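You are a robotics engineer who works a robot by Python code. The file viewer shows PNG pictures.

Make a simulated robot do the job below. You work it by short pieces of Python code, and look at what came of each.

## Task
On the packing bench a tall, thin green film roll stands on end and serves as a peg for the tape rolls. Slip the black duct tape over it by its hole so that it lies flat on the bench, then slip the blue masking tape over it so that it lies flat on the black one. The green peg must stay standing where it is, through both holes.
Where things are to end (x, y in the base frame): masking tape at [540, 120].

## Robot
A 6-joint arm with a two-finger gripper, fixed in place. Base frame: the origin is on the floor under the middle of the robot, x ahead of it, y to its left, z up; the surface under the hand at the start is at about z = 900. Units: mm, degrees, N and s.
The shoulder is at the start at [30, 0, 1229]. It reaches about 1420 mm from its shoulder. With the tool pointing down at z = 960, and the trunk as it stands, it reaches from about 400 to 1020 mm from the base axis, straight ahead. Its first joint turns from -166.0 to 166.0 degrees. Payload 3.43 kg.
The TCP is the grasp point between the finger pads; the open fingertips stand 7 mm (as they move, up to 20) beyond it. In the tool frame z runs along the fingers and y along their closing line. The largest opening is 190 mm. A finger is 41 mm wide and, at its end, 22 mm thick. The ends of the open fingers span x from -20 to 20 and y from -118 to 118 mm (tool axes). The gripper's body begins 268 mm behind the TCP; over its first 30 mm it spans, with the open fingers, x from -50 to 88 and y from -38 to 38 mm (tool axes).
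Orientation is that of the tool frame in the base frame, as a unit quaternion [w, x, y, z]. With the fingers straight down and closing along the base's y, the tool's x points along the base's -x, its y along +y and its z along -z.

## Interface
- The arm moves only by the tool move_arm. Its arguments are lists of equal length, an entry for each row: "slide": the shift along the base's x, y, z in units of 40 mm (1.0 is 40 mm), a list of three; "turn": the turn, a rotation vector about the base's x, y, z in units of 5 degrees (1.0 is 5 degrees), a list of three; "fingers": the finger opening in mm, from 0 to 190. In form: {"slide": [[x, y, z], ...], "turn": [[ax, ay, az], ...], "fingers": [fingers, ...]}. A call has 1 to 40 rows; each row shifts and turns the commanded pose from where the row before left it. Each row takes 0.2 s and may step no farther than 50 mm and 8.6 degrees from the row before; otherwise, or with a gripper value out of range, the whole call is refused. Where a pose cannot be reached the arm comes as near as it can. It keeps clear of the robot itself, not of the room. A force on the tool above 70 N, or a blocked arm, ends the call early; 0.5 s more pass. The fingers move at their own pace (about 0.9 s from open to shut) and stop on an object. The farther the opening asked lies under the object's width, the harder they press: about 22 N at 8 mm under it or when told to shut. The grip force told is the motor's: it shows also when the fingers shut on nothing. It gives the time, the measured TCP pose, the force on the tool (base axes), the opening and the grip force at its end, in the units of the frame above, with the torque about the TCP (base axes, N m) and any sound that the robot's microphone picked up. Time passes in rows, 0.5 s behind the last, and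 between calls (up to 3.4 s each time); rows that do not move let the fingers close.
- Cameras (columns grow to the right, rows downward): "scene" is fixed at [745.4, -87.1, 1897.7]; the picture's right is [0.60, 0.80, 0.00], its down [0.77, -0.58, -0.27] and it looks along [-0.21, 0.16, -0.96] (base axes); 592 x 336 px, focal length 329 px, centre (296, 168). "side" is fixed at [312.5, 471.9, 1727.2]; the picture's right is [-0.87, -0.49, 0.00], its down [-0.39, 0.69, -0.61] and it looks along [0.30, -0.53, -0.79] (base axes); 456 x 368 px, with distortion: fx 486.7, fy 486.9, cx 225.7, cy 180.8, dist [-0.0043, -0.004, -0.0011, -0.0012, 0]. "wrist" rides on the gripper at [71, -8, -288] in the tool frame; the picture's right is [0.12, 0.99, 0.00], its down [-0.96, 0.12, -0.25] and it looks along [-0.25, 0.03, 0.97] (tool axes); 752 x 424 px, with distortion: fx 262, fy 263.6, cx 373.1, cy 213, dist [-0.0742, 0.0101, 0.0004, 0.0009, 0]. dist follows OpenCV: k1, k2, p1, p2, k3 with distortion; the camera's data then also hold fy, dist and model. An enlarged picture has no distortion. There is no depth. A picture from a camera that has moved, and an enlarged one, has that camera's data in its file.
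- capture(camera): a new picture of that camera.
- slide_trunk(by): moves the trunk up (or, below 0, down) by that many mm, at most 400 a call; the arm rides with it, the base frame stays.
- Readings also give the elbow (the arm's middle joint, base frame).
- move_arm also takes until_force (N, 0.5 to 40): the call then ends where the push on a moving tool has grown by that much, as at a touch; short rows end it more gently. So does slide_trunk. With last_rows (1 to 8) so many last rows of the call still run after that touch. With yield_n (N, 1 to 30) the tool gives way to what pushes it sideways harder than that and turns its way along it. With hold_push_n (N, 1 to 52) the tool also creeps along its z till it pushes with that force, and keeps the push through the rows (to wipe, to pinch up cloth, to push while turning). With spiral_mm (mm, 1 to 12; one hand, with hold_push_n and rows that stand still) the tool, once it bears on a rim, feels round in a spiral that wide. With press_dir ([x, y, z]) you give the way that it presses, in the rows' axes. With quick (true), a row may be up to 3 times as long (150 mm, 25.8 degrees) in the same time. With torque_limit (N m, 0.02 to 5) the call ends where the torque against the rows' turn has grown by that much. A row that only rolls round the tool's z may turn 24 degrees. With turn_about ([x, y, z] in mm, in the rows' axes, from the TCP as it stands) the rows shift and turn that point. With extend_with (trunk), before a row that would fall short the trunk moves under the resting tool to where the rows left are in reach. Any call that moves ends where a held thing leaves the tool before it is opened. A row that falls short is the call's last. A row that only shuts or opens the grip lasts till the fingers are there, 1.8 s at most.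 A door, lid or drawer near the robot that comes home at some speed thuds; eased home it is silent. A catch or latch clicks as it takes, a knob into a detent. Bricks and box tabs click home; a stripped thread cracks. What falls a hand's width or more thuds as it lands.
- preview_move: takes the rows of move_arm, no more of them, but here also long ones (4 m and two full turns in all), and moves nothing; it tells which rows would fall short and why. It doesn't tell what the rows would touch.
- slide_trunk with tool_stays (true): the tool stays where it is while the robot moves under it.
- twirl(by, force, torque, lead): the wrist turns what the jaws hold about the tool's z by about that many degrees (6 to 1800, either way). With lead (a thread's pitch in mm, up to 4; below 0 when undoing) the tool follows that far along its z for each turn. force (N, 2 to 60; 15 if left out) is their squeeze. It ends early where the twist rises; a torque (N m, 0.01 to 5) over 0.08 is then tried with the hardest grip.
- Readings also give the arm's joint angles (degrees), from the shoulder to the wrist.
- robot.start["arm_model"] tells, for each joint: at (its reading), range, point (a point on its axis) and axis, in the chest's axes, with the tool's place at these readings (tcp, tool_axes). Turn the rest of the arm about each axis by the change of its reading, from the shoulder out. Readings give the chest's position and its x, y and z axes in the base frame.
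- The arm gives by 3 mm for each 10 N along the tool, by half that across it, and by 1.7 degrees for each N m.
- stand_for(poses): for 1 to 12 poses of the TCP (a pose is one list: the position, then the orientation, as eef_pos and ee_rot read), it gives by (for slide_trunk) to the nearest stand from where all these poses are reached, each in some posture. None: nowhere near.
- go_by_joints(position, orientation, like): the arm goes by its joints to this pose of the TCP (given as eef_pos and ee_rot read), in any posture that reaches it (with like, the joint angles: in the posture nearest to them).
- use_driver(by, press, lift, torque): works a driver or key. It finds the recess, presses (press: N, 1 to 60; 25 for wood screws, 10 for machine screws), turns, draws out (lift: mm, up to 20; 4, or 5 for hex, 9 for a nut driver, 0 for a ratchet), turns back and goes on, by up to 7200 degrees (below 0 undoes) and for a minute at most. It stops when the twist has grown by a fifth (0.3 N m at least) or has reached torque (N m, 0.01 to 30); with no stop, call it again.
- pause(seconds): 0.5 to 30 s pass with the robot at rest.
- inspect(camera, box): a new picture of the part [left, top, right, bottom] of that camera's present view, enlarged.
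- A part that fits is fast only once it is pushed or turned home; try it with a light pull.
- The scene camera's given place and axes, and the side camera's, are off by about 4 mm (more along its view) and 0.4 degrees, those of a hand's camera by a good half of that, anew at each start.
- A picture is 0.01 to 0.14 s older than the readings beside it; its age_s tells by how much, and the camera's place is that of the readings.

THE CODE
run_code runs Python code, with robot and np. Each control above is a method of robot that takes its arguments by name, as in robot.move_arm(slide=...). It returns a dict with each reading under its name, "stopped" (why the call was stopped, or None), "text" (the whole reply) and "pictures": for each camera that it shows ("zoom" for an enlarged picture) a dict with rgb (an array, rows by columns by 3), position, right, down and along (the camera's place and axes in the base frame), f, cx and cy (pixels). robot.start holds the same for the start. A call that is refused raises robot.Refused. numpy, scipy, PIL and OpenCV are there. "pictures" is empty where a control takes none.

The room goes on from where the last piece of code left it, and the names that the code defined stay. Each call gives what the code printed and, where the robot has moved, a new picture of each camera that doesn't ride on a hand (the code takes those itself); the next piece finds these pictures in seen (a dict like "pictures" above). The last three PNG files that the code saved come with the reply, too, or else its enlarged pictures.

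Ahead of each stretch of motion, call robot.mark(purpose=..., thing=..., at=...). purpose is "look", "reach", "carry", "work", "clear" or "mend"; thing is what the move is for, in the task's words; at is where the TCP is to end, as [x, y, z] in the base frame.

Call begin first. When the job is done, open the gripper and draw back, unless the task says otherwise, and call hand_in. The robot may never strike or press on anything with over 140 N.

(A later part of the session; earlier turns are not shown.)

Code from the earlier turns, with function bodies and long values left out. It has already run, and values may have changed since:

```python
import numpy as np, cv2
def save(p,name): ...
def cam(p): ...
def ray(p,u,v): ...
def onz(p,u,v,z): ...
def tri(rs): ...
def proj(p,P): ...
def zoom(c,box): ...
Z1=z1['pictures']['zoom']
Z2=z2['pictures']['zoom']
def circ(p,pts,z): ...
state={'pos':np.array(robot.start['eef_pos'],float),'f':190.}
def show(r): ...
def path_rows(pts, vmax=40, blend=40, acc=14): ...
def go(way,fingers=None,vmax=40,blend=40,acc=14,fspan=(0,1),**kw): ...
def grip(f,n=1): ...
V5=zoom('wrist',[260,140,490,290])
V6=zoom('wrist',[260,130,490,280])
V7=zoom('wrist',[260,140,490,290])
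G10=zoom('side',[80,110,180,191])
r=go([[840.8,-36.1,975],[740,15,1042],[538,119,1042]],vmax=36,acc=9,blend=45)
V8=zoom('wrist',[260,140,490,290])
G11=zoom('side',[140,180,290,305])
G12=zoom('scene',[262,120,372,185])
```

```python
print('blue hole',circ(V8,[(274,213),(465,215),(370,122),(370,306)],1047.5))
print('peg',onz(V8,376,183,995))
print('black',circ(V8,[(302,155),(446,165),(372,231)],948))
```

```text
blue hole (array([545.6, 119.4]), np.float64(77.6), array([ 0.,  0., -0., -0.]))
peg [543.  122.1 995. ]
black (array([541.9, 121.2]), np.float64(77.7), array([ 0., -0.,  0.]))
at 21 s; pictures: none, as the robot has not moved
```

```python
state['pos']=np.array(r['eef_pos'],float)
robot.mark(purpose='carry',thing='blue masking tape',at=[534.3,119.2,967.5])
r=go([[534.3,119.2,977]],vmax=18,acc=8)
if not r['stopped']:
    r=go([[534.3,119.2,963]],vmax=3,acc=5,until_force=3.5)
V9=zoom('wrist',[260,140,490,290]);save(V9,'v9.png')
G13=zoom('side',[140,200,290,325]);save(G13,'g13.png')
G14=zoom('scene',[262,125,372,190]);save(G14,'g14.png')
```

```text
{'stopped': None, 'time_s': 22.5, 'eef_pos': [535.6, 120.2, 976.3], 'ee_rot': [-0.001, -0.001, 1.0, 0.0], 'wrist_force': [-0.9, -0.2, -0.8], 'ft_torque': [-0.03, 0.0, 0.01], 'grip_width': 110.0, 'finger_force': 20.3}
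{'stopped': "stopped in row 5: the force on the tool changed by as much as was asked; the commanded pose now lies on the row's line, as far along as the tool got", 'time_s': 24.1, 'eef_pos': [536.1, 119.9, 968.0], 'ee_rot': [-0.001, -0.001, 1.0, 0.0], 'wrist_force': [-0.7, 0.0, -0.8], 'ft_torque': [0.01, 0.0, -0.01], 'grip_width': 110.0, 'finger_force': 20.0}
at 24 s; pictures: scene, side, v9.png, g13.png, g14.png
```

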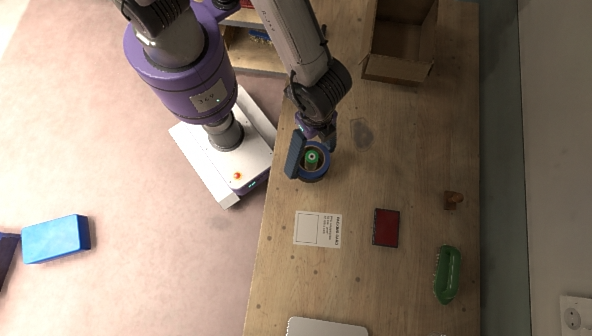

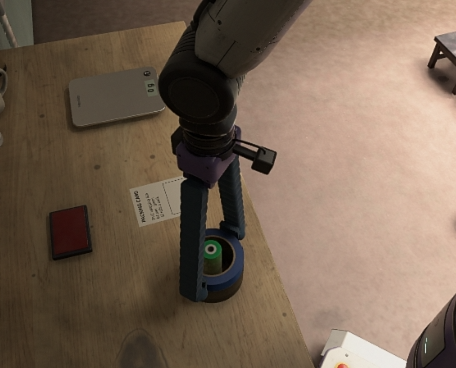

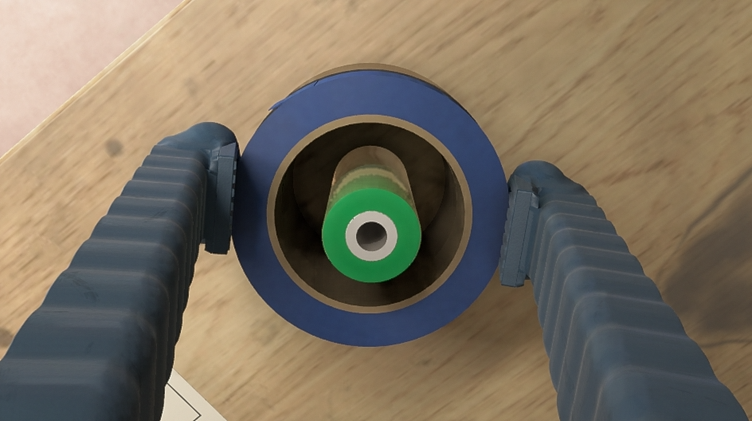

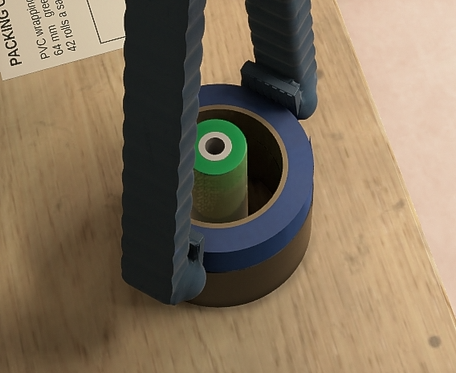

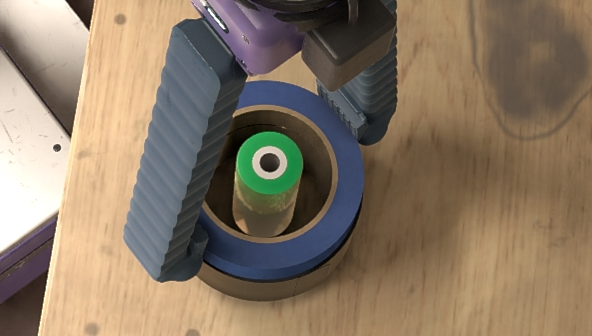

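```python
robot.mark(purpose='clear',thing='blue masking tape',at=[536,120,1130])
r=grip(150,1)
state['pos']=np.array(r['eef_pos'],float)
r=go([[state['pos'][0],state['pos'][1],1130]],vmax=38,acc=12)
V10=zoom('wrist',[290,125,460,235]);save(V10,'v10.png')
G15=zoom('side',[150,215,280,320]);save(G15,'g15.png')
G16=zoom('scene',[262,125,372,190]);save(G16,'g16.png')
```

```text
{'stopped': None, 'time_s': 25.0, 'eef_pos': [536.0, 119.9, 968.3], 'ee_rot': [-0.001, -0.001, 1.0, 0.0], 'wrist_force': [0.1, 0.3, 0.0], 'ft_torque': [0.02, -0.02, 0.02], 'grip_width': 150.1, 'finger_force': 0.0}
{'stopped': None, 'time_s': 27.0, 'eef_pos': [535.8, 122.1, 1127.1], 'ee_rot': [-0.001, -0.001, 1.0, 0.001], 'wrist_force': [0.0, -0.2, -0.1], 'ft_torque': [0.02, -0.04, -0.03], 'grip_width': 150.1, 'finger_force': 0.0}
at 27 s; pictures: scene, side, v10.png, g15.png, g16.png
```

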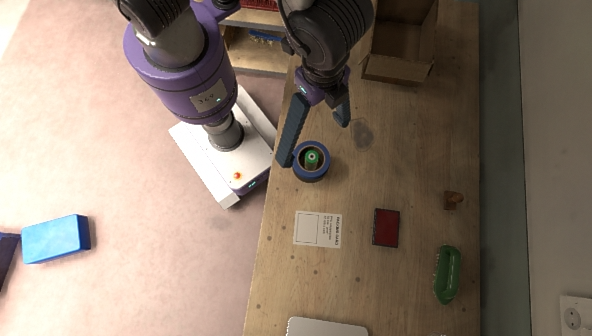

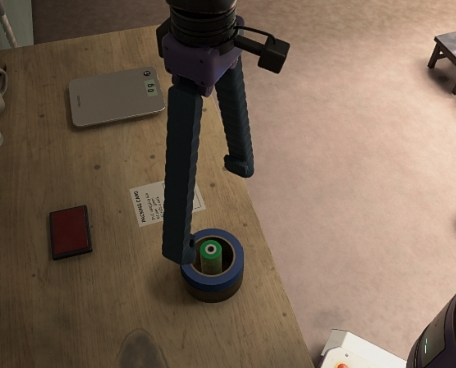

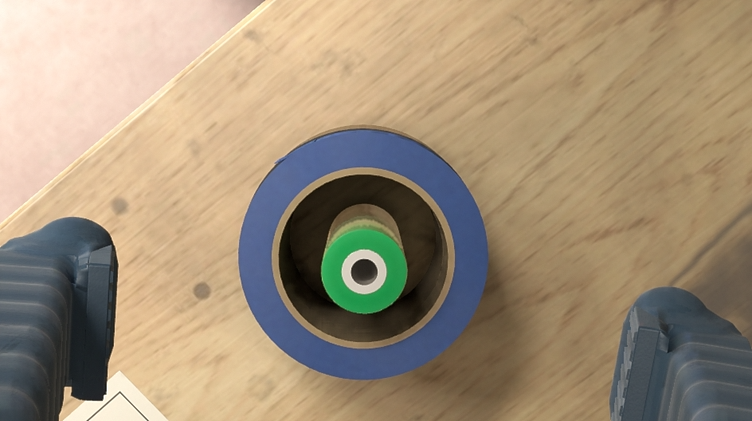

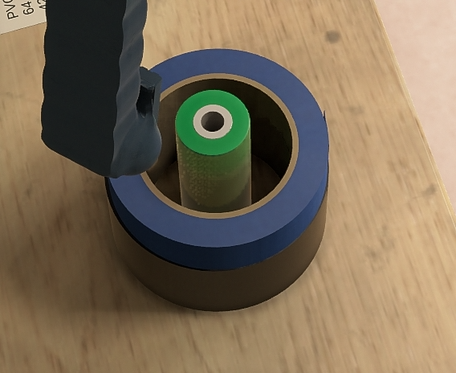

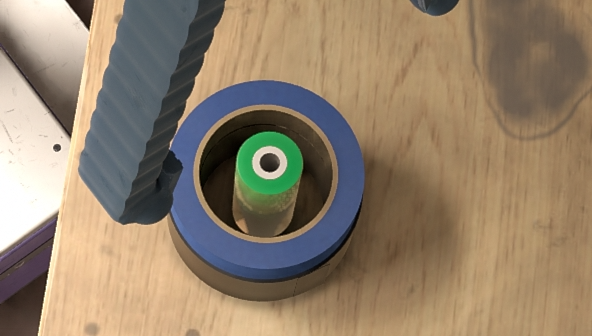

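```python
print('blue',circ(V10,[(239,255),(488,255),(363,130),(363,380)],972))
print('peg now',tri([ray(G16,269.5,162),ray(G15,212.5,121.5)]),'at start',tri([ray(Z1,137,127),ray(Z2,374.5,79.5)]))
```

```text
blue (array([541.2, 120.4]), np.float64(113.2), array([-0.4, -0.4,  0.4,  0.4]))
peg now (array([542.8, 119.9, 990.2]), [np.float64(0.7293974657800585), np.float64(0.7293974657799692)]) at start (array([543.1, 119.7, 990. ]), [np.float64(0.7097313731928053), np.float64(0.709731373192776)])
at 27 s; pictures: none, as the robot has not moved
```

Request:
hand_in()

```text
Handed in.
```

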